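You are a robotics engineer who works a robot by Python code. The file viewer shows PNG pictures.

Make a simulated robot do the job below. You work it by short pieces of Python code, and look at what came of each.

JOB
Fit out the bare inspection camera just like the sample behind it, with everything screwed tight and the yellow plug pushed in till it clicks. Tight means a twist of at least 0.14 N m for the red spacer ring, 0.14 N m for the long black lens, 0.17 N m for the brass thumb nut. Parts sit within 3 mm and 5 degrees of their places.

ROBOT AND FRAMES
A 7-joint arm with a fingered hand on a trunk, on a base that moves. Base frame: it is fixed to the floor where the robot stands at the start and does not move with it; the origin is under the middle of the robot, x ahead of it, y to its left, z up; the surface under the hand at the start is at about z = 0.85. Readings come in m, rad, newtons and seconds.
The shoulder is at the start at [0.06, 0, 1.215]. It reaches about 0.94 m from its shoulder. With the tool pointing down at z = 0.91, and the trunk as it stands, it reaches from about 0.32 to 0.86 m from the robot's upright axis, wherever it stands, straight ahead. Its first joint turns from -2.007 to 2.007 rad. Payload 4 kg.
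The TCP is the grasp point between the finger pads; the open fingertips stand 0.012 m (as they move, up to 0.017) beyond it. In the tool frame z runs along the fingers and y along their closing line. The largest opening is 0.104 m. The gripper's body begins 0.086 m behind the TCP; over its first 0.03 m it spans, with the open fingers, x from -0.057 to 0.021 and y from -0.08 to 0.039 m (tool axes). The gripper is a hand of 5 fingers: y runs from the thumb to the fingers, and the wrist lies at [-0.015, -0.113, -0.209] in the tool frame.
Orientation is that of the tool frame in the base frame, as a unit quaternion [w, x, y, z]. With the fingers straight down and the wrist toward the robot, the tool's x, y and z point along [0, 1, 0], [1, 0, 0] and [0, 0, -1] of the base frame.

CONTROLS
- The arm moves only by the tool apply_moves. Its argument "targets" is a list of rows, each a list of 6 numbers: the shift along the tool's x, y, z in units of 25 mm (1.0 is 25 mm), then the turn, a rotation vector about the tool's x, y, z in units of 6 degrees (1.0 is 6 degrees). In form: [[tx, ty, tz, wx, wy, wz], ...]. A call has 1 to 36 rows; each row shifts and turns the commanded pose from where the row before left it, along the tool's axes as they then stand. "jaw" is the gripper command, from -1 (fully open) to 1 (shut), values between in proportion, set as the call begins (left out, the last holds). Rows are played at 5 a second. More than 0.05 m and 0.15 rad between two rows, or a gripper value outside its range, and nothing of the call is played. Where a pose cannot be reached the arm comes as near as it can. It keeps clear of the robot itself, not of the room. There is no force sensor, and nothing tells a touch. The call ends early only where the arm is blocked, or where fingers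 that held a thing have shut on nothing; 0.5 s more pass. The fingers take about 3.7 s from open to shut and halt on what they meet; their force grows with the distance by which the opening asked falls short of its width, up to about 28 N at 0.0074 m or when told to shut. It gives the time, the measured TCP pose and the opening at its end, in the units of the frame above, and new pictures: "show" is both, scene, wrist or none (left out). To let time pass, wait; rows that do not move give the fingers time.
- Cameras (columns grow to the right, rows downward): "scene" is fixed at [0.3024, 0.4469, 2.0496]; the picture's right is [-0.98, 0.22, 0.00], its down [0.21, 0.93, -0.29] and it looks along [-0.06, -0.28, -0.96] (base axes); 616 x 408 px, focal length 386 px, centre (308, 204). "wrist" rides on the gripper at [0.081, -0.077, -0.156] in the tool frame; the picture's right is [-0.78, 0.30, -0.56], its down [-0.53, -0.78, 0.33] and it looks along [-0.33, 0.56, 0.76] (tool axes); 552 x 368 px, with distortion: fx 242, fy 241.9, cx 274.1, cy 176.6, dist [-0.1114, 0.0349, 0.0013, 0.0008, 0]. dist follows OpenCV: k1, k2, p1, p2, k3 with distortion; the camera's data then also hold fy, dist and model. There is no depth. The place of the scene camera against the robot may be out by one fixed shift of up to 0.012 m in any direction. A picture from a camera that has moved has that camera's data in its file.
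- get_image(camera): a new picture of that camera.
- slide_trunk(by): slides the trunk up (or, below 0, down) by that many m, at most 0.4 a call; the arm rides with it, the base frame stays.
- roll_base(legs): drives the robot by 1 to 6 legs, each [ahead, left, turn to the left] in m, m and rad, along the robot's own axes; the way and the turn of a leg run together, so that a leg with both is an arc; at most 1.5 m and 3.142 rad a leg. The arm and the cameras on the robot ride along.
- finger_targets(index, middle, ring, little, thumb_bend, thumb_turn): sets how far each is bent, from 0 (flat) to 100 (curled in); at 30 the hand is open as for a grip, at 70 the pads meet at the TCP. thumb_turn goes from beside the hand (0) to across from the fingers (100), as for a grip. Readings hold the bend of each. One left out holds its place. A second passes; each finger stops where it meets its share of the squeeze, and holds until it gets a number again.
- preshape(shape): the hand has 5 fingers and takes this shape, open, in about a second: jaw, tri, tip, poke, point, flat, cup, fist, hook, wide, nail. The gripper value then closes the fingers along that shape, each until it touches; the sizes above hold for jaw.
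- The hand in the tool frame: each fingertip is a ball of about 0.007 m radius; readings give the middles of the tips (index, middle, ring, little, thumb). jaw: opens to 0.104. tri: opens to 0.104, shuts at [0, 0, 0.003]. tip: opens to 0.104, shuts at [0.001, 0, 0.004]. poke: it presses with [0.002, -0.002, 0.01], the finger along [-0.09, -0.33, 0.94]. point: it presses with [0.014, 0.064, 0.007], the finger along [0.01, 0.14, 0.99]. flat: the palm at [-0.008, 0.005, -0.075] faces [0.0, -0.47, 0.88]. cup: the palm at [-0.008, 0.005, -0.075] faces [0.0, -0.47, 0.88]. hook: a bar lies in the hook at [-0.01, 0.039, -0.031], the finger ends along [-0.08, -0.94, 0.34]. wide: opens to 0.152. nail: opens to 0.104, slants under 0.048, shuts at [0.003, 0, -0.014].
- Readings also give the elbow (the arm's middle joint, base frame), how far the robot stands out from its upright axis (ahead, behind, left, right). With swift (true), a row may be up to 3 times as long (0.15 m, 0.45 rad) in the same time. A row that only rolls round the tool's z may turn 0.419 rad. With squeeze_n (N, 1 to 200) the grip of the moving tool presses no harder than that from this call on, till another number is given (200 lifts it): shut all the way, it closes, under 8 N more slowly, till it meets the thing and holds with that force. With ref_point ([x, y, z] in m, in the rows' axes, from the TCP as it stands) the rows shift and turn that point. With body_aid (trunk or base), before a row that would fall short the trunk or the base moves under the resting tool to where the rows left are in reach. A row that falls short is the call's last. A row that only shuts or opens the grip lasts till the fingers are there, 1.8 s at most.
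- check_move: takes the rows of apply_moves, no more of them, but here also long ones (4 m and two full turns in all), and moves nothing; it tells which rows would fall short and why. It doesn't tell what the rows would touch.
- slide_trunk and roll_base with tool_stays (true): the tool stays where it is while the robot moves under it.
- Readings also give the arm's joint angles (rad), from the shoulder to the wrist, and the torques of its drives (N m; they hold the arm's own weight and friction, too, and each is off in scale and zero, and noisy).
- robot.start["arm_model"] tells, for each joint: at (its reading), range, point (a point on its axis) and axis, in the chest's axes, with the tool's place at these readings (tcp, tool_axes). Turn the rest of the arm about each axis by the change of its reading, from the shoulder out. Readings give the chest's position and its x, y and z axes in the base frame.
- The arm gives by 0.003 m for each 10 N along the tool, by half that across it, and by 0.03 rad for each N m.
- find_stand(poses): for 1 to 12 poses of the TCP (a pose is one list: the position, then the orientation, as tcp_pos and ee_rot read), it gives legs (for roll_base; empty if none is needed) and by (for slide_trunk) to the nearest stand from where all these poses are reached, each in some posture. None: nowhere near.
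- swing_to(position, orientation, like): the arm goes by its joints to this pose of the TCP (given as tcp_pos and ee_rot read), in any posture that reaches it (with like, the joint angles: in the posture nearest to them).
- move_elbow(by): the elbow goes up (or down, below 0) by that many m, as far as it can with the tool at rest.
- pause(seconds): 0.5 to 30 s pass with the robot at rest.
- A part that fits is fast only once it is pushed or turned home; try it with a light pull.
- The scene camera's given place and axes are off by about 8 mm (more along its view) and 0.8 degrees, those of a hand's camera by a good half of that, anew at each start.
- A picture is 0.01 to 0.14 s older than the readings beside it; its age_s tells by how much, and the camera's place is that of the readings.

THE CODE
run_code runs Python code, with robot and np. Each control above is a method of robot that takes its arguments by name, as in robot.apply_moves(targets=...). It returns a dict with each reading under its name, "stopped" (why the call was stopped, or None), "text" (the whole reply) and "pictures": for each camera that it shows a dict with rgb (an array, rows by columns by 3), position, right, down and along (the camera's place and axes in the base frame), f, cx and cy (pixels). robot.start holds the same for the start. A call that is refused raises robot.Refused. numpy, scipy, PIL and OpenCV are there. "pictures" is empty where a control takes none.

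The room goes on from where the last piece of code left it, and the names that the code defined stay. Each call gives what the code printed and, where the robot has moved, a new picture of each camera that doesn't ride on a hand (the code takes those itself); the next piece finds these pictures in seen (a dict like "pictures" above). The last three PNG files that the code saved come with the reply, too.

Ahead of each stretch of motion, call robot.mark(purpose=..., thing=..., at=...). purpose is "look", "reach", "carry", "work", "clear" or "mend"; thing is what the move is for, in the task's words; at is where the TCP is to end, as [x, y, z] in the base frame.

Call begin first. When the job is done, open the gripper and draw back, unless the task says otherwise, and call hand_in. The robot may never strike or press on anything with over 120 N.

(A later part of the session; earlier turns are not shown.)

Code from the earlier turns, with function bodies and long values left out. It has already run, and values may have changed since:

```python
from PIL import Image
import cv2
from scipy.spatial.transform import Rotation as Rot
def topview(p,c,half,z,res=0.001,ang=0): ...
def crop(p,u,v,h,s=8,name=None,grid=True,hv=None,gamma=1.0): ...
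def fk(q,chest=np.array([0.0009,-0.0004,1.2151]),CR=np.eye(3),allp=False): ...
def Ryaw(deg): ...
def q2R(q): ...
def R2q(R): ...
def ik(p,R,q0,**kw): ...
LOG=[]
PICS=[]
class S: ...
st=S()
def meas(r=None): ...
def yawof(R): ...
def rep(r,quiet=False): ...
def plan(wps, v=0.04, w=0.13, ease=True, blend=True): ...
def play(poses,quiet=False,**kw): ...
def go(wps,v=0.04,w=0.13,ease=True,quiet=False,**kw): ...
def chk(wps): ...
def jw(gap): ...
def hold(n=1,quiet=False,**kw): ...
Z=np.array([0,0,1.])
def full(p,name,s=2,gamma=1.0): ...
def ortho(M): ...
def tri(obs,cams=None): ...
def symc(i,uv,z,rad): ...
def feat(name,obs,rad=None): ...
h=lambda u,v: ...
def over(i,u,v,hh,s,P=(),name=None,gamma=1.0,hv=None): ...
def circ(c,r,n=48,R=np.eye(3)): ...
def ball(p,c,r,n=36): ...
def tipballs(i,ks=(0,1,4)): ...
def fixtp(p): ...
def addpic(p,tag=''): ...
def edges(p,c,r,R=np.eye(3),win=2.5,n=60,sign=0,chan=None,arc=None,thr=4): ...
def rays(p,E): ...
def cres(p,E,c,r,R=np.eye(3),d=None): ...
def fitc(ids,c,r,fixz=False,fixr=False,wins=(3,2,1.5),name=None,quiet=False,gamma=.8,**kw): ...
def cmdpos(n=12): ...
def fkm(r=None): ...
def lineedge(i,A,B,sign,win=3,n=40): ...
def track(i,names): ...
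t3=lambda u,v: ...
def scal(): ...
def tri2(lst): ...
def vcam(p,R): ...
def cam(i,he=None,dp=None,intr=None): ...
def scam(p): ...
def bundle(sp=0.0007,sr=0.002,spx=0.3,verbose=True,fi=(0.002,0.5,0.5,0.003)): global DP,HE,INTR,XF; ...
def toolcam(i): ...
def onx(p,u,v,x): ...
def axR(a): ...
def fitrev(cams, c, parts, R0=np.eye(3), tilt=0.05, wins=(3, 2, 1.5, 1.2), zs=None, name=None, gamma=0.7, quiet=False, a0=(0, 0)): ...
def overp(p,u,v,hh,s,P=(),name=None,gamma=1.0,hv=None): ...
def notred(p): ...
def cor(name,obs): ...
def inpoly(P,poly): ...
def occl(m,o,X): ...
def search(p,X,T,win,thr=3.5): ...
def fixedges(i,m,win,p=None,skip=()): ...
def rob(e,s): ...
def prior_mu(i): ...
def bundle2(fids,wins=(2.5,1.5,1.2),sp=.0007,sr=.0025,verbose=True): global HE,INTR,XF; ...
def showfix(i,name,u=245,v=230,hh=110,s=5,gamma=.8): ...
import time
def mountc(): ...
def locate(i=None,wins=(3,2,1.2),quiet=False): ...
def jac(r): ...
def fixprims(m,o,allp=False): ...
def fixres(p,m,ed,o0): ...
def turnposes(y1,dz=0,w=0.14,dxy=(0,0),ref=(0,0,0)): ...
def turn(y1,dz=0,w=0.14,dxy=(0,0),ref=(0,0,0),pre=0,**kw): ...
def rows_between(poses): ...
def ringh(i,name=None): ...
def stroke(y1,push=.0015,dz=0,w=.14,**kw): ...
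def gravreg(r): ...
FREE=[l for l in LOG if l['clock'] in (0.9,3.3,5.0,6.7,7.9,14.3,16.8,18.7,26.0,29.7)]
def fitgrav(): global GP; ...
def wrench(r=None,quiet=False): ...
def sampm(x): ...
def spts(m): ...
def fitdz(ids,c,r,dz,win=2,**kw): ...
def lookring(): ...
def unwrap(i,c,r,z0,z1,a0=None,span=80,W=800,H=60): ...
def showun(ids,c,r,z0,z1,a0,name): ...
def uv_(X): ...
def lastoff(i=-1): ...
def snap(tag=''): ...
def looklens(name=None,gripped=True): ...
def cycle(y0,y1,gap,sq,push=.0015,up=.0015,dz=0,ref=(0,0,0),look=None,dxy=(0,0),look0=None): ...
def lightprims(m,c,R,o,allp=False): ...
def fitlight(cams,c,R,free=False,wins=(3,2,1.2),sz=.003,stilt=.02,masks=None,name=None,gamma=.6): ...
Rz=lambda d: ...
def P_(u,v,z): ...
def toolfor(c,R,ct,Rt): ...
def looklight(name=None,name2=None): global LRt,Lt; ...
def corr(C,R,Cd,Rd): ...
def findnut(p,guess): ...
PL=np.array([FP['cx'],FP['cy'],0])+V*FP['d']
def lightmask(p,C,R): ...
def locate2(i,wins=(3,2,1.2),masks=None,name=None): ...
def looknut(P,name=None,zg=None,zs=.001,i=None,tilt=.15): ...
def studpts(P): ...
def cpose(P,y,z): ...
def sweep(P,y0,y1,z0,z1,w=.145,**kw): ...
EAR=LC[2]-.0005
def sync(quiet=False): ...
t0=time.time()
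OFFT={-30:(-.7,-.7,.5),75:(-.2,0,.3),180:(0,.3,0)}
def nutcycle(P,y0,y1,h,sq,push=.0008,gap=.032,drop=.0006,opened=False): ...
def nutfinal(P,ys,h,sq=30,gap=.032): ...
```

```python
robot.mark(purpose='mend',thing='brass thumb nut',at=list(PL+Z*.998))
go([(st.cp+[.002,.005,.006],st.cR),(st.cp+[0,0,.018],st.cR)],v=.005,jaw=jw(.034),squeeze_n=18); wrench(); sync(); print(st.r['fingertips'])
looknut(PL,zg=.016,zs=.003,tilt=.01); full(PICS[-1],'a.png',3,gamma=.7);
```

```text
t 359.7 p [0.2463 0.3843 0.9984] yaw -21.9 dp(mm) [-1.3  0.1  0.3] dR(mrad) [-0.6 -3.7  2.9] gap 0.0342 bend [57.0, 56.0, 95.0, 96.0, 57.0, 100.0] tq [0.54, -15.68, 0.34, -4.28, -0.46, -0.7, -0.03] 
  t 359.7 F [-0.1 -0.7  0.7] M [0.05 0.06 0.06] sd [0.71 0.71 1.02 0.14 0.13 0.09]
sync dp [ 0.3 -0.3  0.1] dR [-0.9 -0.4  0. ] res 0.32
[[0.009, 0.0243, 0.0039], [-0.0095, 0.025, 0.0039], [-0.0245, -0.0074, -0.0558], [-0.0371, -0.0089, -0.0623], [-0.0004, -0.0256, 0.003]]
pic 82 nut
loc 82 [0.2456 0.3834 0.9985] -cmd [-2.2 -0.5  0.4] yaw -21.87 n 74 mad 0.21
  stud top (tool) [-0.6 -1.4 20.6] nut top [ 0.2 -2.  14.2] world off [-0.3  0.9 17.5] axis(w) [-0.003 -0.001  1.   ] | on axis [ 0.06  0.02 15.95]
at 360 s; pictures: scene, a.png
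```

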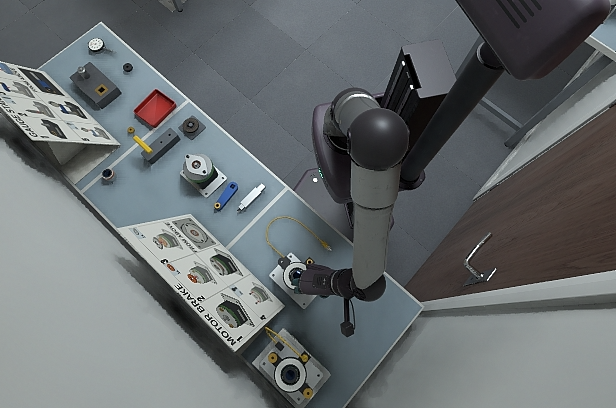

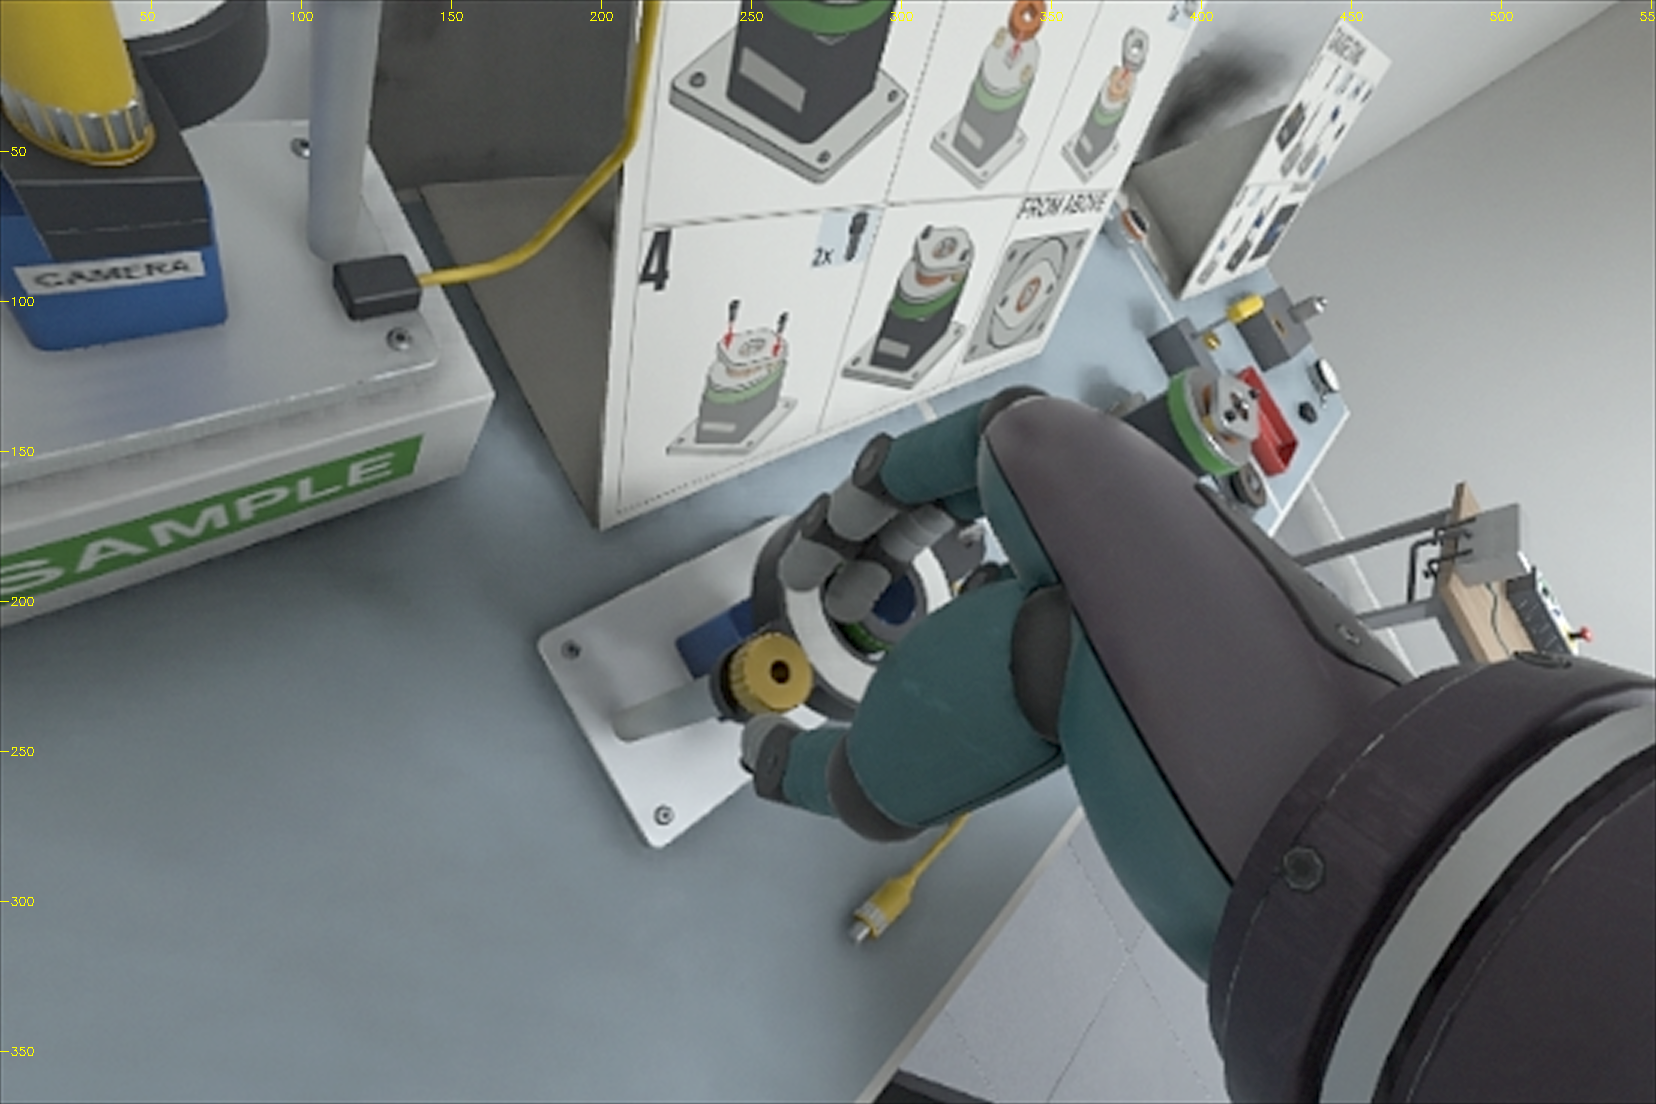

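```python
NREF=np.array([-.0008,-.0015,0]); OFFT={-30:(-1.6,-.9,.3),75:(-.6,0,.3),180:(-.6,.7,.2)}
def nutfinal(P,ys,h,sq=16,gap=.032,opened=False):
    if not opened: hold(1,jaw=jw(gap),quiet=True); FREE.append(LOG[-1]); sync(True)
    z=EAR+h-.0012
    sweep(P,st.y,ys[0],st.cp[2] if opened else z,z,w=.148,quiet=True); FREE.append(LOG[-1]); sync(True); looknut(P,zg=-.001,zs=.003,tilt=.01)
    hold(1,jaw=1,squeeze_n=sq,quiet=True); t0=np.array(st.r['fingertips']); sync(True); ids=[snap('grip')]; print((t0[[0,1,4]]*1e3).round(1).tolist()); res=False
    if abs(t0[4,0])<.003:
        for y0,y1 in zip(ys[:-1],ys[1:]):
            sweep(P,y0,y1,z-.0005,z-.0005); sync(True); dt=(np.array(st.r['fingertips'])-t0)[[0,1,4]]*1e3; print('  moved',dt.round(1).tolist()); w_=wrench(); looknut(P,zg=-.001,zs=.003,tilt=.01); ids.append(len(PICS)-1)
            if dt[2,0]-dt[:2,0].mean()<-2.5 or w_[5]<-.2 or abs(dt).max()>4: res=True; break
    Image.fromarray(np.hstack([crop(PICS[k],266,220,28,8,gamma=.65) for k in ids])).save('a.png'); return res
robot.mark(purpose='work',thing='brass thumb nut',at=list(PL+Z*.981))
nutfinal(PL,[180,112,45,-22],.0157,opened=True)
```

```text
pic 83 nut
loc 83 [0.2428 0.3822 0.9805] -cmd [ 0.   0.4 -0.8] yaw 179.90 n 166 mad 0.14
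  stud top (tool) [-1.2 -1.3  2.6] nut top [-1.5 -0.8 -1.1] world off [-0.6  0.3 14.7] axis(w) [0.003 0.002 1.   ] | on axis [-0.16 -0.16 15.5 ]
pic 84 grip
[[9.0, 8.8, 3.1], [-7.9, 12.1, 3.9], [0.5, -17.2, 3.8]]
t 370.2 p [0.2417 0.3843 0.979 ] yaw 111.9 dp(mm) [-1.8  0.1 -1.6] dR(mrad) [-1.6 -2.3 -1.7] gap 0.0121 bend [68.0, 66.0, 100.0, 100.0, 63.0, 100.0] tq [1.85, -15.87, 5.35, -5.13, -0.04, -1.32, -0.06] 
  moved [[0.0, 1.3, 1.1], [-0.1, -0.7, -1.3], [0.0, 0.0, 0.0]]
  t 370.2 F [ 3.8 -0.9  5.2] M [ 0.09 -0.07 -0.1 ] sd [0.67 0.99 1.61 0.14 0.14 0.1 ]
pic 85 nut
loc 85 [0.2426 0.3838 0.9801] -cmd [-0.5 -0.5 -0.9] yaw 112.05 n 169 mad 0.11
  stud top (tool) [-1.3 -0.9  2.2] nut top [-1.4 -0.8 -1.8] world off [ 0.1  0.2 15. ] axis(w) [0.002 0.003 1.   ] | on axis [-0.01  0.01 15.21]
t 373.1 p [0.2452 0.3856 0.9807] yaw 45.0 dp(mm) [-0.4  0.3  0.1] dR(mrad) [ 1.5  3.7 -0.5] gap 0.0116 bend [68.0, 67.0, 100.0, 100.0, 63.0, 100.0] tq [0.47, -13.7, -1.0, -3.92, -0.07, -1.32, 0.03] 
  moved [[1.4, 0.1, 1.3], [-2.5, 0.3, -0.7], [-0.5, 0.8, -1.1]]
  t 373.1 F [ 1.1 -1.9  3. ] M [ 0.01 -0.07 -0.11] sd [0.81 1.15 1.68 0.14 0.13 0.1 ]
pic 86 nut
loc 86 [0.2439 0.3849 0.98  ] -cmd [-1.9 -0.5 -0.3] yaw 44.99 n 130 mad 0.10
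  stud top (tool) [-1.3 -0.9  2.1] nut top [-1.4 -0.7 -1.7] world off [ 0.3  0.  14.7] axis(w) [ 0.007 -0.002  1.   ] | on axis [ 0.    0.02 15.11]
t 375.9 p [0.2456 0.3847 0.9806] yaw -22.2 dp(mm) [-1.8  0.3 -0. ] dR(mrad) [-5.6  1.1 -3.1] gap 0.0122 bend [68.0, 67.0, 100.0, 100.0, 62.0, 100.0] tq [0.38, -15.47, -0.41, -3.35, -0.21, -1.44, -0.04] 
  moved [[0.3, 0.1, 1.0], [-1.6, -1.4, -1.0], [-0.4, 0.1, -1.1]]
  t 375.9 F [-0.8 -3.2  2.1] M [-0.02 -0.01 -0.05] sd [0.72 0.71 1.03 0.14 0.13 0.09]
pic 87 nut
loc 87 [0.2459 0.3844 0.9796] -cmd [-1.8  0.5 -0.8] yaw -22.11 n 60 mad 0.15
  stud top (tool) [-1.5 -1.2  1.8] nut top [-1.  -1.4 -2.1] world off [-0.   0.6 14.8] axis(w) [0.002 0.003 1.   ] | on axis [ 0.19  0.08 14.13]
at 376 s; pictures: scene, a.png
```

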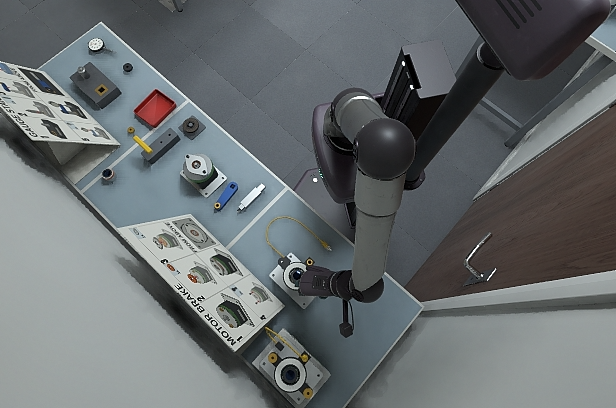

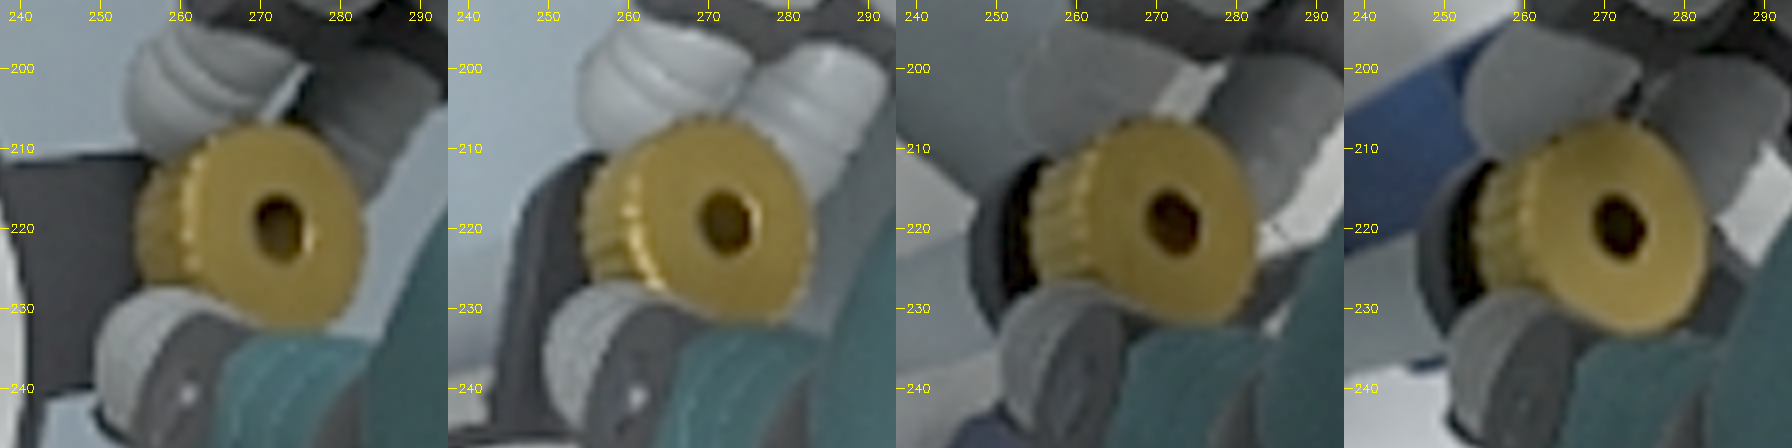

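```python
nutfinal(PL,[180,112,45,-22],.0153,sq=17)
```

```text
pic 88 nut
loc 88 [0.2429 0.3825 0.9802] -cmd [ 0.2  0.5 -0.7] yaw -179.95 n 166 mad 0.13
  stud top (tool) [-0.9 -1.3  2.3] nut top [-1.2 -0.8 -0.7] world off [-0.5  0.3 14.1] axis(w) [-0.004  0.002  1.   ] | on axis [-0.11 -0.11 14.82]
pic 89 grip
[[9.7, 9.4, 4.3], [-8.4, 11.4, 3.3], [0.1, -16.7, 3.2]]
t 388.5 p [0.2433 0.3836 0.9814] yaw 112.1 dp(mm) [-0.2 -0.6  1.2] dR(mrad) [-2.3  1.6  2.6] gap 0.0115 bend [68.0, 66.0, 100.0, 100.0, 62.0, 100.0] tq [1.35, -14.87, 4.02, -3.88, -0.09, -0.55, -0.04] 
  moved [[0.3, -0.7, -0.2], [-1.1, 0.6, 0.9], [0.7, 0.9, -0.2]]
  t 388.5 F [ 2.8 -2.5  1.5] M [ 0.02 -0.04 -0.07] sd [0.67 1.   1.64 0.14 0.14 0.1 ]
pic 90 nut
loc 90 [0.2426 0.3834 0.9803] -cmd [-0.6 -0.4 -0.1] yaw 112.14 n 164 mad 0.10
  stud top (tool) [-1.4 -0.6  2.4] nut top [-1.4 -0.6 -1.3] world off [-0.1  0.  14.7] axis(w) [0.005 0.003 1.   ] | on axis [-0.06  0.03 14.72]
t 391.6 p [0.2441 0.3862 0.9795] yaw 45.0 dp(mm) [-1.5  0.9 -0.7] dR(mrad) [ 2.6  1.1 -0.5] gap 0.0114 bend [69.0, 66.0, 100.0, 100.0, 62.0, 100.0] tq [1.09, -13.44, -0.78, -4.98, -0.18, -1.35, 0.02] 
  moved [[0.3, -0.7, -0.2], [-1.1, 0.6, 0.9], [1.2, 0.1, -0.6]]
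  t 391.6 F [2.2 0.7 0.6] M [0.01 0.01 0.01] sd [0.81 1.14 1.68 0.14 0.13 0.1 ]
pic 91 nut
loc 91 [0.2441 0.385  0.9799] -cmd [-1.6 -0.4 -0.2] yaw 45.00 n 133 mad 0.09
  stud top (tool) [-1.2 -1.1  2. ] nut top [-0.7 -1.4 -2.3] world off [-0.5  0.1 15.3] axis(w) [ 0.003 -0.002  1.   ] | on axis [ 0.    0.09 14.61]
t 394.1 p [0.2466 0.386  0.9789] yaw -21.6 dp(mm) [-0.8  1.6 -1.3] dR(mrad) [ 3.4 -5.   6.9] gap 0.0115 bend [70.0, 67.0, 100.0, 100.0, 62.0, 100.0] tq [1.53, -14.57, -1.82, -3.64, -0.53, -1.22, 0.07] 
  moved [[-1.1, -1.6, -1.6], [-1.1, 0.6, 0.9], [-1.3, 0.2, -1.5]]
  t 394.1 F [ 2.  -2.  -0.6] M [-0.03 -0.01 -0.1 ] sd [0.74 0.71 1.05 0.14 0.13 0.09]
pic 92 nut
loc 92 [0.2462 0.3849 0.9792] -cmd [-1.3  0.3 -0.8] yaw -21.65 n 58 mad 0.16
  stud top (tool) [-2.1 -1.3  1.3] nut top [-2.  -1.2 -1.7] world off [ 0.2  0.1 14. ] axis(w) [-0.004 -0.004  1.   ] | on axis [ 0.16  0.07 14.  ]
at 394 s; pictures: scene, a.png
```

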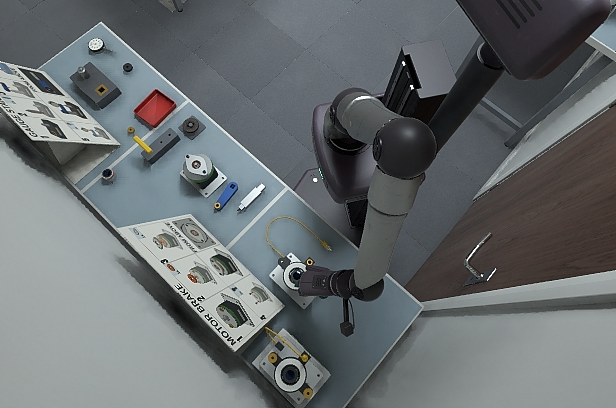

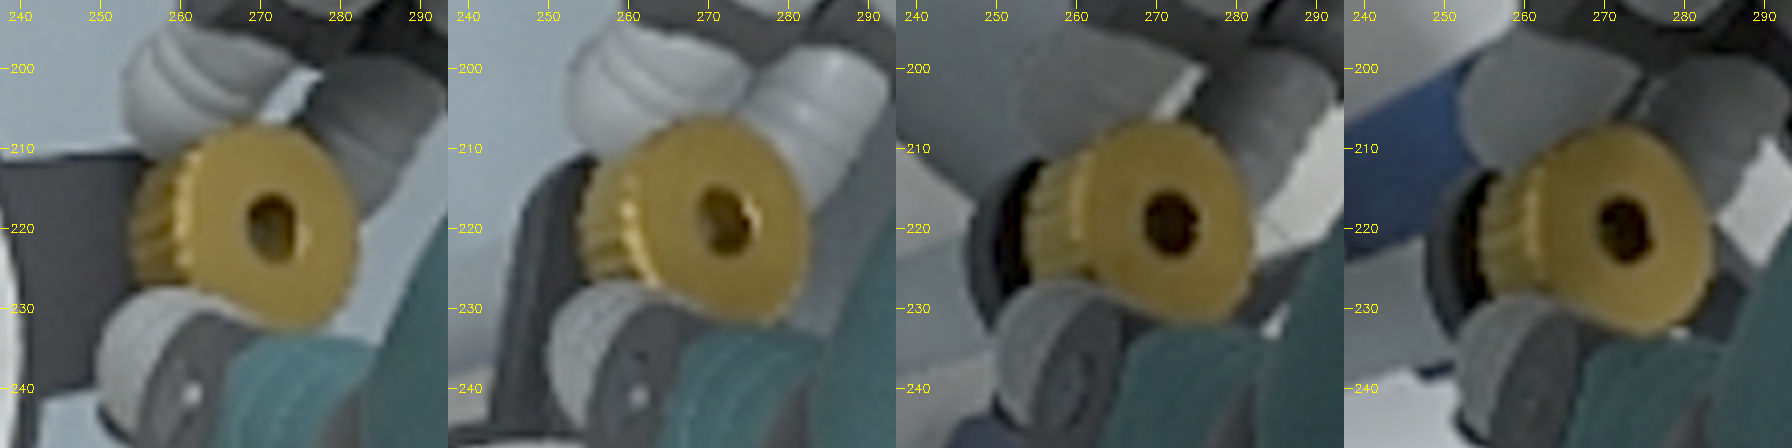

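```python
NREF=np.array([-.001,-.0013,0])
nutfinal(PL,[60,37.5,15],.015,sq=22)
n=len(PICS); 
def fixdp(k): locate2(k)
locate2(n-3) if PICS[n-3]['tag']=='grip' else None
showun(list(range(93,n)),PL+Z*EAR,.0108,.0065,.013,175,'b.png');
```

```text
pic 93 nut
loc 93 [0.2452 0.3839 0.9801] -cmd [ 0.2 -1.1 -0.3] yaw 59.94 n 145 mad 0.09
  stud top (tool) [ 0.6 -1.   2.2] nut top [ 0.7 -1.  -1.4] world off [-0.1  0.  14.6] axis(w) [0.002 0.003 1.   ] | on axis [-0.01  0.04 14.5 ]
pic 94 grip
[[8.3, 12.8, 4.2], [-8.4, 10.9, 3.4], [0.5, -16.7, 1.7]]
t 402.2 p [0.2457 0.3859 0.9796] yaw 37.7 dp(mm) [ 0.1  0.6 -0.3] dR(mrad) [ 1.8 -0.9  3.3] gap 0.0128 bend [68.0, 67.0, 100.0, 100.0, 62.0, 100.0] tq [-0.45, -13.87, -1.5, -6.09, -0.02, -1.31, 0.11] 
  moved [[0.9, -2.8, -1.1], [-0.6, -0.1, 0.6], [-1.9, 0.8, 0.0]]
  t 402.2 F [0.9 2.8 1.3] M [-0.05 -0.03 -0.05] sd [0.87 1.15 1.73 0.15 0.13 0.1 ]
pic 95 nut
loc 95 [0.2448 0.3844 0.98  ] -cmd [-0.7 -0.6 -0. ] yaw 37.74 n 125 mad 0.09
  stud top (tool) [-0.4 -1.1  2.1] nut top [ 0.2 -1.6 -2.3] world off [-0.8  0.2 15.4] axis(w) [ 0.002 -0.003  1.   ] | on axis [ 0.01  0.05 14.19]
t 403.6 p [0.2462 0.3855 0.9793] yaw 15.3 dp(mm) [-0.1  0.3 -0.6] dR(mrad) [1.2 1.6 4.8] gap 0.0126 bend [69.0, 69.0, 100.0, 100.0, 62.0, 100.0] tq [1.12, -15.23, -2.03, -6.05, -0.39, -0.83, 0.16] 
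  moved [[0.9, -2.8, -1.1], [-2.1, -1.4, -0.8], [-3.2, 0.4, 0.7]]
  t 403.6 F [1.8 1.8 3.3] M [-0.03  0.05 -0.07] sd [0.96 0.92 1.47 0.14 0.13 0.09]
pic 96 nut
loc 96 [0.2452 0.384  0.9795] -cmd [-1.2 -1.4 -0.7] yaw 15.35 n 71 mad 0.11
  stud top (tool) [-0.3 -1.1  1.6] nut top [ 0.2 -1.2 -2.1] world off [-0.2  0.5 14.7] axis(w) [ 0.004 -0.001  1.   ] | on axis [ 0.16  0.27 14.18]
loc 94 [0.2451 0.384  0.9799] -cmd [ 0.1 -1.  -0.2] yaw 59.95 n 143 mad 0.08
at 404 s; pictures: scene, a.png, b.png
```

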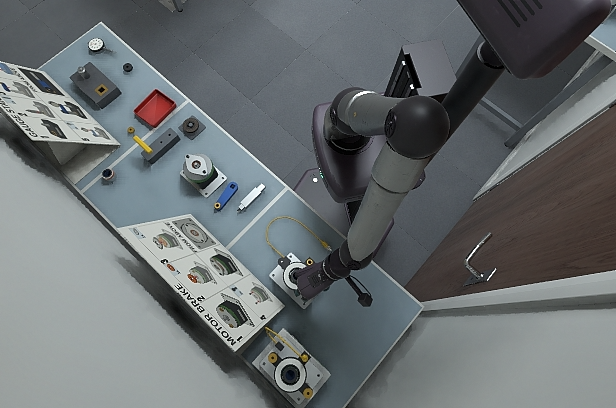

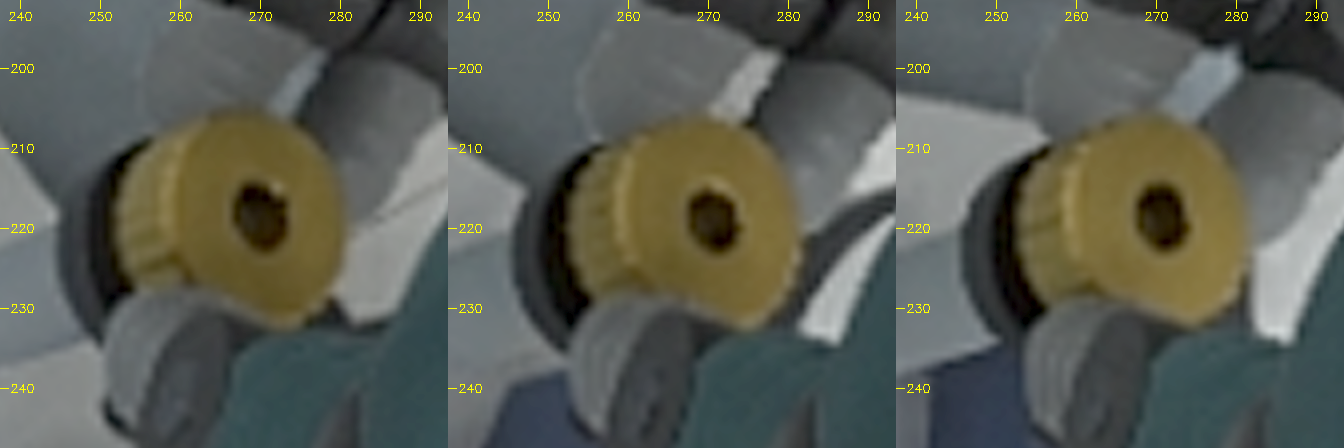

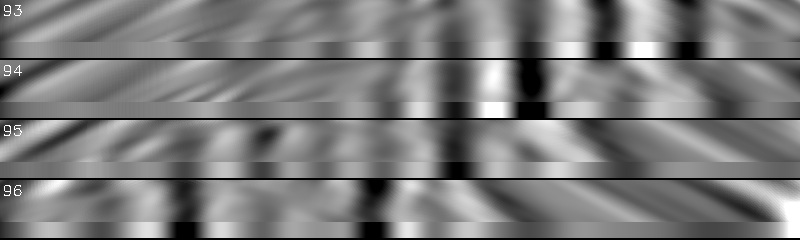

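```python
z=EAR+.015-.0017; t0=np.array(st.r['fingertips'])
for y0,y1 in ((15,9),(9,3)):
    sweep(PL,y0,y1,z,z); sync(True); print(((np.array(st.r['fingertips'])-t0)[[0,1,4]]*1e3).round(1).tolist()); wrench(); looknut(PL,zg=-.001,zs=.003,tilt=.01)
n=len(PICS); a=showun(list(range(95,n)),PL+Z*EAR,.0108,.0065,.013,150,None); Image.fromarray(cv2.resize(a,None,fx=2,fy=2)).save('b.png')
Image.fromarray(np.hstack([crop(PICS[k],266,220,28,10,gamma=.65) for k in range(96,n)])).save('a.png')
```

```text
t 404.5 p [0.2458 0.3848 0.981 ] yaw 9.3 dp(mm) [-0.7 -0.4  1.1] dR(mrad) [0.  0.  5.8] gap 0.0126 bend [69.0, 69.0, 100.0, 100.0, 62.0, 100.0] tq [1.13, -13.2, -1.67, -5.18, -0.39, -0.66, 0.14] 
[[0.0, 0.0, 0.0], [0.0, 0.0, 0.0], [0.4, 0.6, -0.8]]
  t 404.5 F [ 2.8  2.  -2.1] M [-0.06 -0.01 -0.11] sd [0.92 0.85 1.37 0.14 0.13 0.09]
pic 97 nut
loc 97 [0.2448 0.3839 0.9796] -cmd [-1.6 -1.4 -0.3] yaw 9.42 n 77 mad 0.12
  stud top (tool) [-0.4 -0.7  1.7] nut top [ 0.3 -1.  -2.1] world off [-0.3  0.6 14.8] axis(w) [0.003 0.    1.   ] | on axis [ 0.18  0.25 13.86]
t 405.2 p [0.2457 0.3847 0.9809] yaw 3.4 dp(mm) [-1.  -0.4  1. ] dR(mrad) [-1.4 -1.5  7. ] gap 0.0123 bend [68.0, 69.0, 100.0, 100.0, 62.0, 100.0] tq [0.91, -14.21, -1.71, -6.0, -0.58, -0.27, 0.19] 
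[[0.0, 0.0, 0.0], [0.0, 0.0, 0.0], [0.4, 0.6, -0.8]]
  t 405.2 F [ 2.9  3.4 -1.7] M [-0.03  0.04 -0.07] sd [0.87 0.8  1.28 0.14 0.13 0.09]
pic 98 nut
loc 98 [0.2447 0.3837 0.9794] -cmd [-2.1 -1.3 -0.4] yaw 3.43 n 64 mad 0.14
  stud top (tool) [-0.2 -0.6  1.5] nut top [ 0.5 -1.1 -2.4] world off [-0.6  0.7 15. ] axis(w) [0.002 0.002 1.   ] | on axis [ 0.08  0.09 13.77]
at 405 s; pictures: scene, b.png, a.png
```

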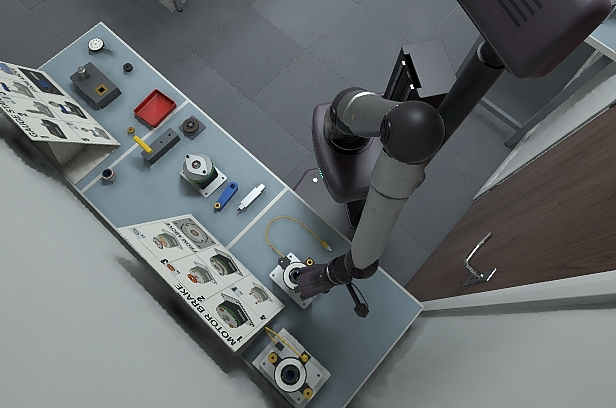

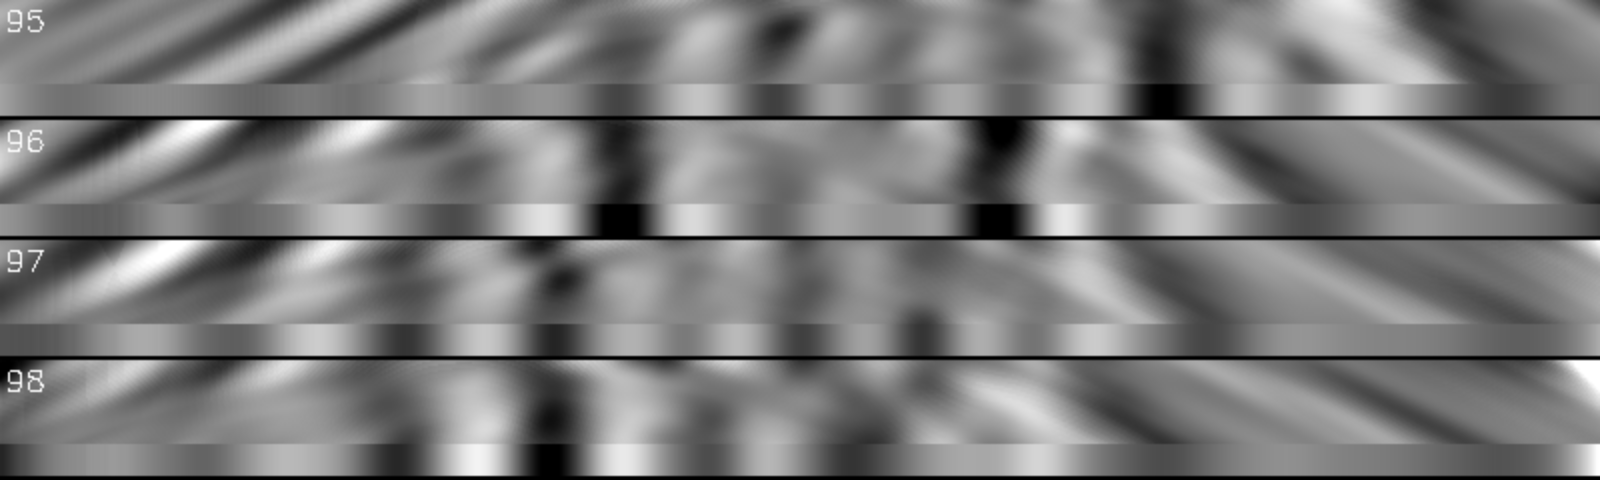

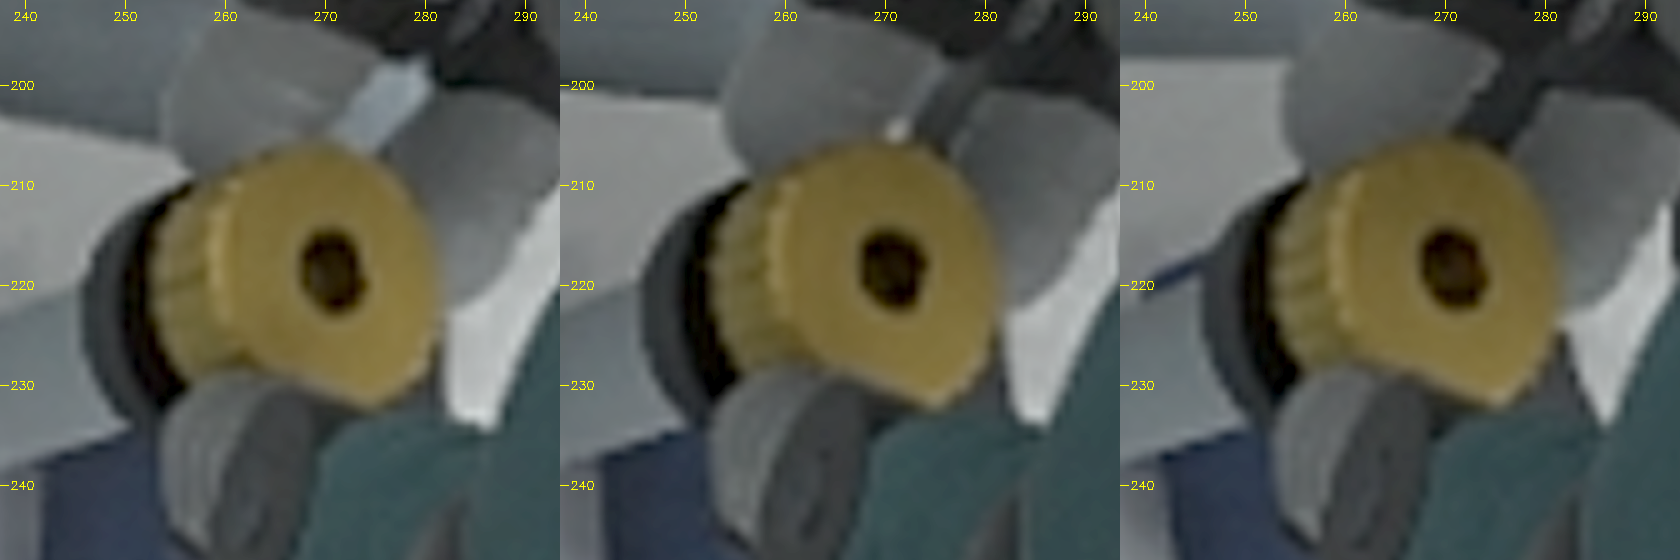

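```python
def silphase(i,c,r,dzs,N,chan,sign=1,arcs=(('far',.1),('near',.1)),keep=None,Ns=None):
    p=cam(i); out=[]
    for k,(dz,arc) in enumerate(zip(dzs,arcs)):
        C=c+Z*dz; E=edges(p,C,r,win=1.5,n=360,sign=sign,chan=chan,arc=arc)
        if keep: E=E[keep[k](E)]
        d=rays(p,E); X=p['position']+d*((C[2]-p['position'][2])/d[:,2])[:,None]-C; a=np.arctan2(X[:,1],X[:,0]); rr=np.hypot(X[:,0],X[:,1])*1e3
        def fit(N):
            A=np.c_[np.cos(N*a),np.sin(N*a),np.ones_like(a),np.cos(a),np.sin(a),np.cos(2*a),np.sin(2*a)]; w=np.ones(len(a))
            for _ in range(5): x=np.linalg.lstsq(A*w[:,None],rr*w,rcond=None)[0]; w=1/np.sqrt(1+((A@x-rr)/.1)**2)
            return x[0]+1j*x[1]
        out.append([abs(fit(n_)) for n_ in Ns] if Ns else fit(N))
    return np.array(out)
KP=[lambda E:(E[:,1]>222)&(E[:,0]>276),lambda E:(E[:,1]<227)&(E[:,1]>212)&(E[:,0]<260)]
for k in (84,89): locate2(k)
print(np.mean([silphase(k,PL+Z*EAR,.0108,(.0143,.0052),24,[-.6,-.4,0],keep=KP,Ns=range(18,32))[1] for k in (85,86,87,90,91,92,93,94,95,96)],0))
for k in (84,85,86,87,88,89,90,91,92,93,94,95,96,97,98):
    z_=silphase(k,PL+Z*EAR,.0108,(.0143,.0052),24,[-.6,-.4,0],sign=0,keep=KP); print(k,'yaw %.1f'%yawof(cam(k)['tR']),'mod15 %.1f'%(yawof(cam(k)['tR'])%15),'phase',(np.degrees(np.angle(z_))/24%15).round(1),'amp',abs(z_).round(3))
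```

```text
loc 84 [0.2426 0.3817 0.9802] -cmd [-0.3 -0.1 -1.2] yaw -179.95 n 166 mad 0.15
loc 89 [0.2426 0.382  0.9801] -cmd [-0.5 -0.3 -0.9] yaw -179.98 n 166 mad 0.14
[0.0487 0.0584 0.0713 0.088  0.1042 0.1125 0.1092 0.0978 0.0808 0.0569 0.0331 0.0359 0.0361 0.0368]
84 yaw -180.0 mod15 0.0 phase [ 7.6 14.5] amp [0.016 0.042]
85 yaw 112.1 mod15 7.1 phase [ 9.  10.8] amp [0.089 0.139]
86 yaw 45.0 mod15 15.0 phase [7.2 5.4] amp [0.079 0.11 ]
87 yaw -22.1 mod15 7.9 phase [12.9 14.8] amp [0.07  0.089]
88 yaw -180.0 mod15 0.0 phase [ 2.5 12.7] amp [0.067 0.129]
89 yaw -180.0 mod15 0.0 phase [ 2.2 14.6] amp [0.072 0.159]
90 yaw 112.1 mod15 7.1 phase [ 5.7 11.3] amp [0.225 0.168]
91 yaw 45.0 mod15 0.0 phase [4.8 3. ] amp [0.124 0.165]
92 yaw -21.7 mod15 8.3 phase [0.  4.6] amp [0.134 0.079]
93 yaw 59.9 mod15 14.9 phase [2.3 1.5] amp [0.092 0.106]
94 yaw 60.0 mod15 15.0 phase [12.8  1.6] amp [0.036 0.086]
95 yaw 37.7 mod15 7.7 phase [1.2 1.6] amp [0.106 0.105]
96 yaw 15.3 mod15 0.3 phase [14.8  1.1] amp [0.116 0.074]
97 yaw 9.4 mod15 9.4 phase [10.1 11.2] amp [0.174 0.144]
98 yaw 3.4 mod15 3.4 phase [6.7 9.2] amp [0.068 0.079]
at 405 s; pictures: none, as the robot has not moved
```

```python
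def nutphase(k,P):
    z_=silphase(k,P+Z*EAR,.0108,(.0143,.0052),24,[-.6,-.4,0],sign=0,keep=KP); print('   pic',k,'yaw %.1f'%yawof(cam(k)['tR']),'phase',(np.degrees(np.angle(z_))/24%15).round(1),'amp',abs(z_).round(3))
for y0,y1 in ((3,-5),(-5,-13),(-13,-21)):
    sweep(PL,y0,y1,z,z); sync(True); dt=((np.array(st.r['fingertips'])-t0)[[0,1,4]]*1e3); print(dt.round(1).tolist()); wrench(); k=snap('twist'); locate2(k); nutphase(k,PL)
    if abs(dt).max()>3.5: break
n=len(PICS); Image.fromarray(np.hstack([crop(PICS[k],266,220,28,8,gamma=.65) for k in range(98,n)])).save('a.png')
```

```text
t 405.8 p [0.2459 0.3852 0.9808] yaw -4.8 dp(mm) [-1.   0.2  0.9] dR(mrad) [-2.9 -2.7  3.8] gap 0.0123 bend [69.0, 69.0, 100.0, 100.0, 62.0, 100.0] tq [1.1, -14.32, -1.74, -5.49, -0.56, -0.48, 0.27] 
[[0.0, 0.0, 0.0], [0.0, 0.0, 0.0], [2.1, 0.2, -0.1]]
  t 405.8 F [ 2.8  2.3 -1.5] M [-0.03 -0.01 -0.21] sd [0.82 0.75 1.19 0.14 0.13 0.09]
pic 99 twist
loc 99 [0.2448 0.3844 0.9797] -cmd [-2.2 -0.5 -0.3] yaw -4.77 n 50 mad 0.17
   pic 99 yaw -4.8 phase [3.1 5.2] amp [0.105 0.131]
t 406.6 p [0.2511 0.3867 0.9793] yaw -12.8 dp(mm) [ 4.   1.9 -0.6] dR(mrad) [-1.9 -4.1  4.3] gap 0.008 bend [70.0, 70.0, 100.0, 100.0, 68.0, 96.0] tq [-1.7, -14.46, 1.9, -2.8, 0.61, -0.24, -0.17] 
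[[-0.1, -3.1, -0.5], [-0.2, -1.6, 0.0], [15.0, 17.1, -5.9]]
  t 406.6 F [-7.1 -2.2 -0.5] M [-0.01  0.09 -0.06] sd [0.78 0.72 1.11 0.14 0.13 0.09]
pic 100 twist
loc 100 [0.25   0.3855 0.9789] -cmd [ 2.9  0.7 -0.9] yaw -12.77 n 45 mad 0.08
   pic 100 yaw -12.8 phase [13.3 10.2] amp [0.363 0.268]
at 407 s; pictures: scene, a.png
```

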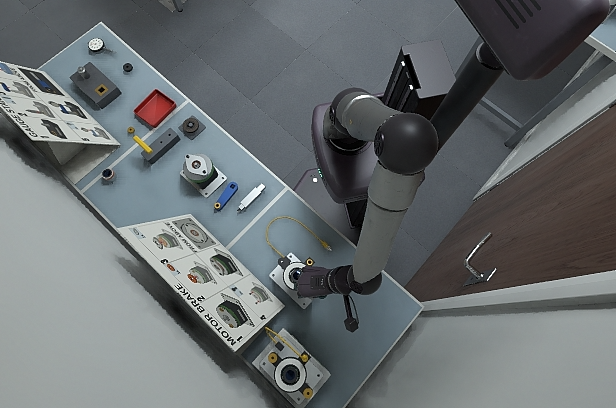

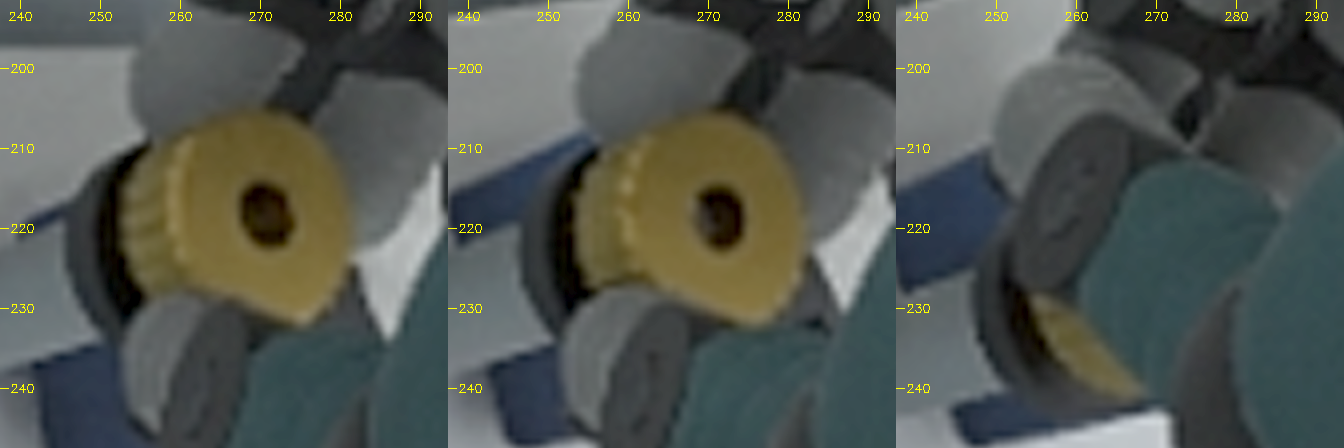

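```python
robot.mark(purpose='mend',thing='brass thumb nut',at=list(PL+Z*.979))
TILT=Rot.from_rotvec([-np.radians(2.5),0,0]).as_matrix()
def cpose(P,y,z):
    ks=sorted(OFFT); o=np.array([np.interp(y,ks,[OFFT[k][j] for k in ks]) for j in range(3)])*1e-3; R=Ryaw(y)@TILT; return P+Z*z-R@NREF-o,R
OFFT={-30:(-1.6,-.5,-.3),75:(-.7,-.6,-.3),180:(-.3,.5,-.5)}
go([(st.cp+Z*.008,st.cR)],v=.002,ease=False,jaw=jw(.032)); sync(True); print(st.r['fingertips'])
assert st.r['fingertips'][4][1]<-.021
z=EAR+.0122; sweep(PL,st.y,100,st.cp[2],z,w=.148); FREE.append(LOG[-1]); sync(True); wrench(); looknut(PL,zg=-.002,zs=.003,tilt=.01); nutphase(len(PICS)-1,PL)
robot.mark(purpose='work',thing='brass thumb nut',at=list(PL+Z*.979))
hold(1,jaw=jw(.0122),squeeze_n=26); sync(True); t0=np.array(st.r['fingertips']); print((t0[[0,1,4]]*1e3).round(1).tolist()); wrench(); k=snap('grip'); locate2(k); nutphase(k,PL)
Image.fromarray(np.hstack([crop(PICS[k],266,220,28,12,gamma=.65) for k in (-2,-1)])).save('a.png')
```

```text
t 408.0 p [0.2482 0.3853 0.9879] yaw -12.8 dp(mm) [1.1 0.4 0.1] dR(mrad) [-3.  -2.6  3.8] gap 0.0316 bend [57.0, 58.0, 95.0, 96.0, 58.0, 100.0] tq [0.29, -15.18, -0.83, -4.43, -0.51, -0.59, 0.0] 
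[[0.0091, 0.0231, 0.0041], [-0.0091, 0.0228, 0.0044], [-0.0249, -0.0067, -0.0557], [-0.0368, -0.0081, -0.0622], [0.0, -0.0247, 0.0025]]
t 412.0 p [0.2448 0.3847 0.9808] yaw 99.9 dp(mm) [ 1.2 -0.1  1.3] dR(mrad) [-3.5 -0.1 -2.3] gap 0.0337 bend [57.0, 58.0, 95.0, 96.0, 55.0, 100.0] tq [0.25, -12.38, 4.43, -2.92, 0.02, -0.54, -0.03] 
  t 412.0 F [-0.1 -1.1 -0.9] M [0.   0.01 0.05] sd [0.71 1.26 1.96 0.14 0.15 0.12]
pic 101 nut
loc 101 [0.2454 0.3832 0.9805] -cmd [ 1.6 -1.4  0.8] yaw 99.92 n 150 mad 0.09
  stud top (tool) [1.2 0.3 2.6] nut top [ 1.6 -0.  -1.5] world off [-0.4 -0.6 15.1] axis(w) [ 0.008 -0.039  0.999] | on axis [-0.02  0.01 14.22]
   pic 101 yaw 99.9 phase [8.  6.4] amp [0.087 0.108]
t 413.4 p [0.2447 0.3846 0.9809] yaw 99.9 dp(mm) [0.9 0.  1.2] dR(mrad) [-3.7  0.8 -3.2] gap 0.014 bend [65.0, 66.0, 100.0, 100.0, 64.0, 100.0] tq [-0.62, -12.57, 4.39, -2.54, -0.01, -0.75, 0.04] 
[[9.0, 13.2, 3.5], [-8.9, 12.1, 3.8], [-2.1, -15.0, 3.2]]
  t 413.4 F [-1.2 -0.1 -1.1] M [ 0.03 -0.02 -0.01] sd [0.71 1.26 1.96 0.14 0.15 0.12]
pic 102 grip
loc 102 [0.2452 0.383  0.9805] -cmd [ 1.6 -1.7  0.9] yaw 99.90 n 146 mad 0.11
   pic 102 yaw 99.9 phase [12.9  7.5] amp [0.112 0.065]
at 413 s; pictures: scene, a.png
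```

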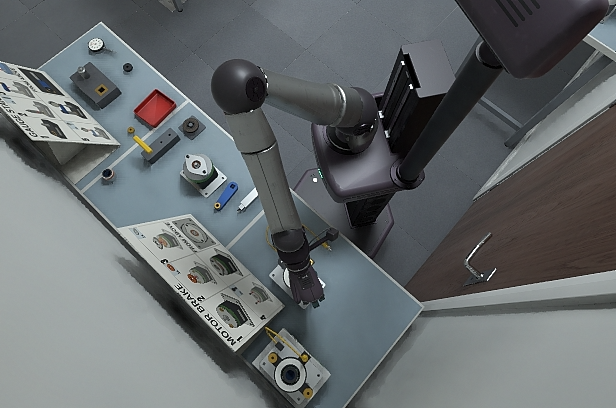

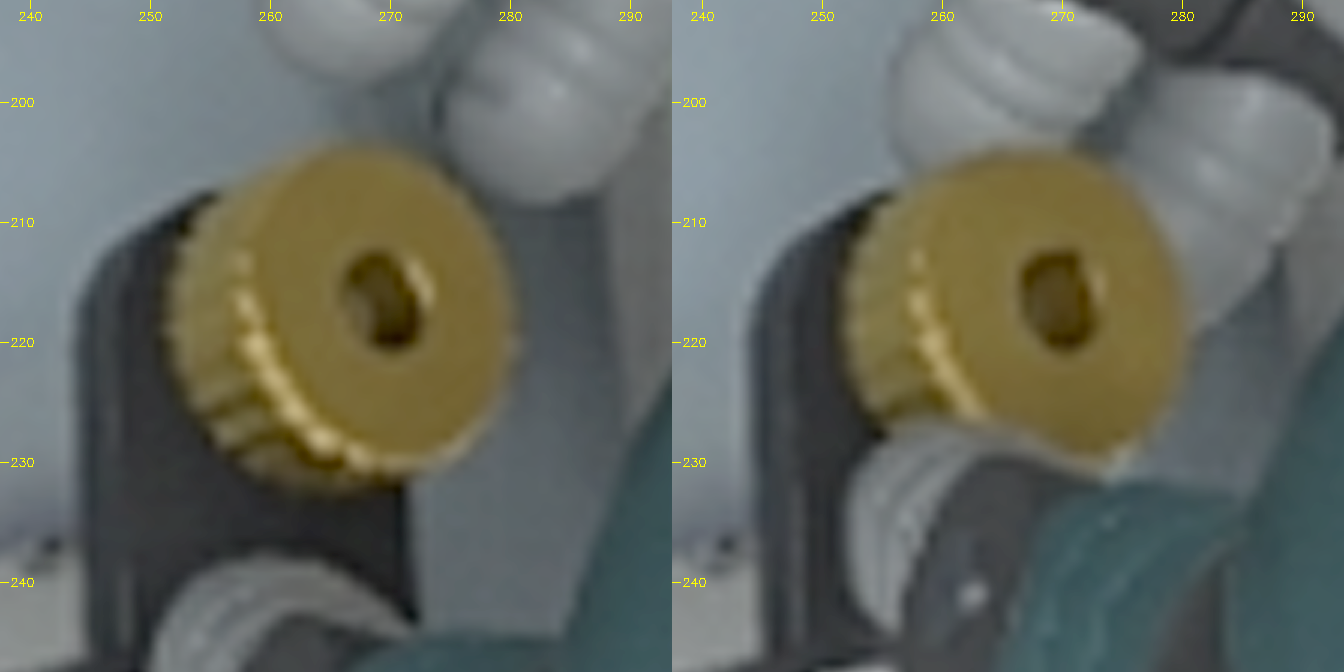

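```python
def center(P,want,k=None):
    k=len(PICS)-1 if k is None else k; c=cam(k); return c['tR'].T@(P+Z*(EAR+.009)-c['tp'])-want
WANT=np.array([-.0013,-.001,.0032]); d=center(PL,WANT); print(d)
play([(st.cp,st.cR)]*3+[(st.cp+st.cR@d*f,st.cR) for f in (.5,1,1)],jaw=jw(.026)); sync(True); k=snap('open'); locate2(k); d=center(PL,WANT); print(d); nutphase(k,PL)
if np.abs(d).max()<.0011:
    hold(1,jaw=jw(.006),squeeze_n=26); sync(True); t0=np.array(st.r['fingertips']); print((t0[[0,1,4]]*1e3).round(1).tolist()); wrench(); k=snap('grip'); locate2(k); nutphase(k,PL); print(center(PL,WANT))
Image.fromarray(np.hstack([crop(PICS[k],266,220,28,12,gamma=.65) for k in (-2,-1)])).save('a.png')
```

```text
[0.0023 0.0014 0.0014]
t 415.9 p [0.2437 0.3851 0.9815] yaw 99.8 dp(mm) [ 2.5 -0.7  3.3] dR(mrad) [-8.  -1.2 -5.3] gap 0.026 bend [60.0, 60.0, 95.0, 96.0, 60.0, 100.0] tq [-0.62, -10.36, 3.16, -1.14, 0.03, 0.13, 0.08] 
pic 103 open
loc 103 [0.2426 0.3844 0.9812] -cmd [ 1.2 -1.1  2.5] yaw 99.93 n 152 mad 0.10
[-0.0001 -0.0005  0.002 ]
   pic 103 yaw 99.9 phase [3.6 7.2] amp [0.057 0.144]
at 416 s; pictures: scene, a.png
```

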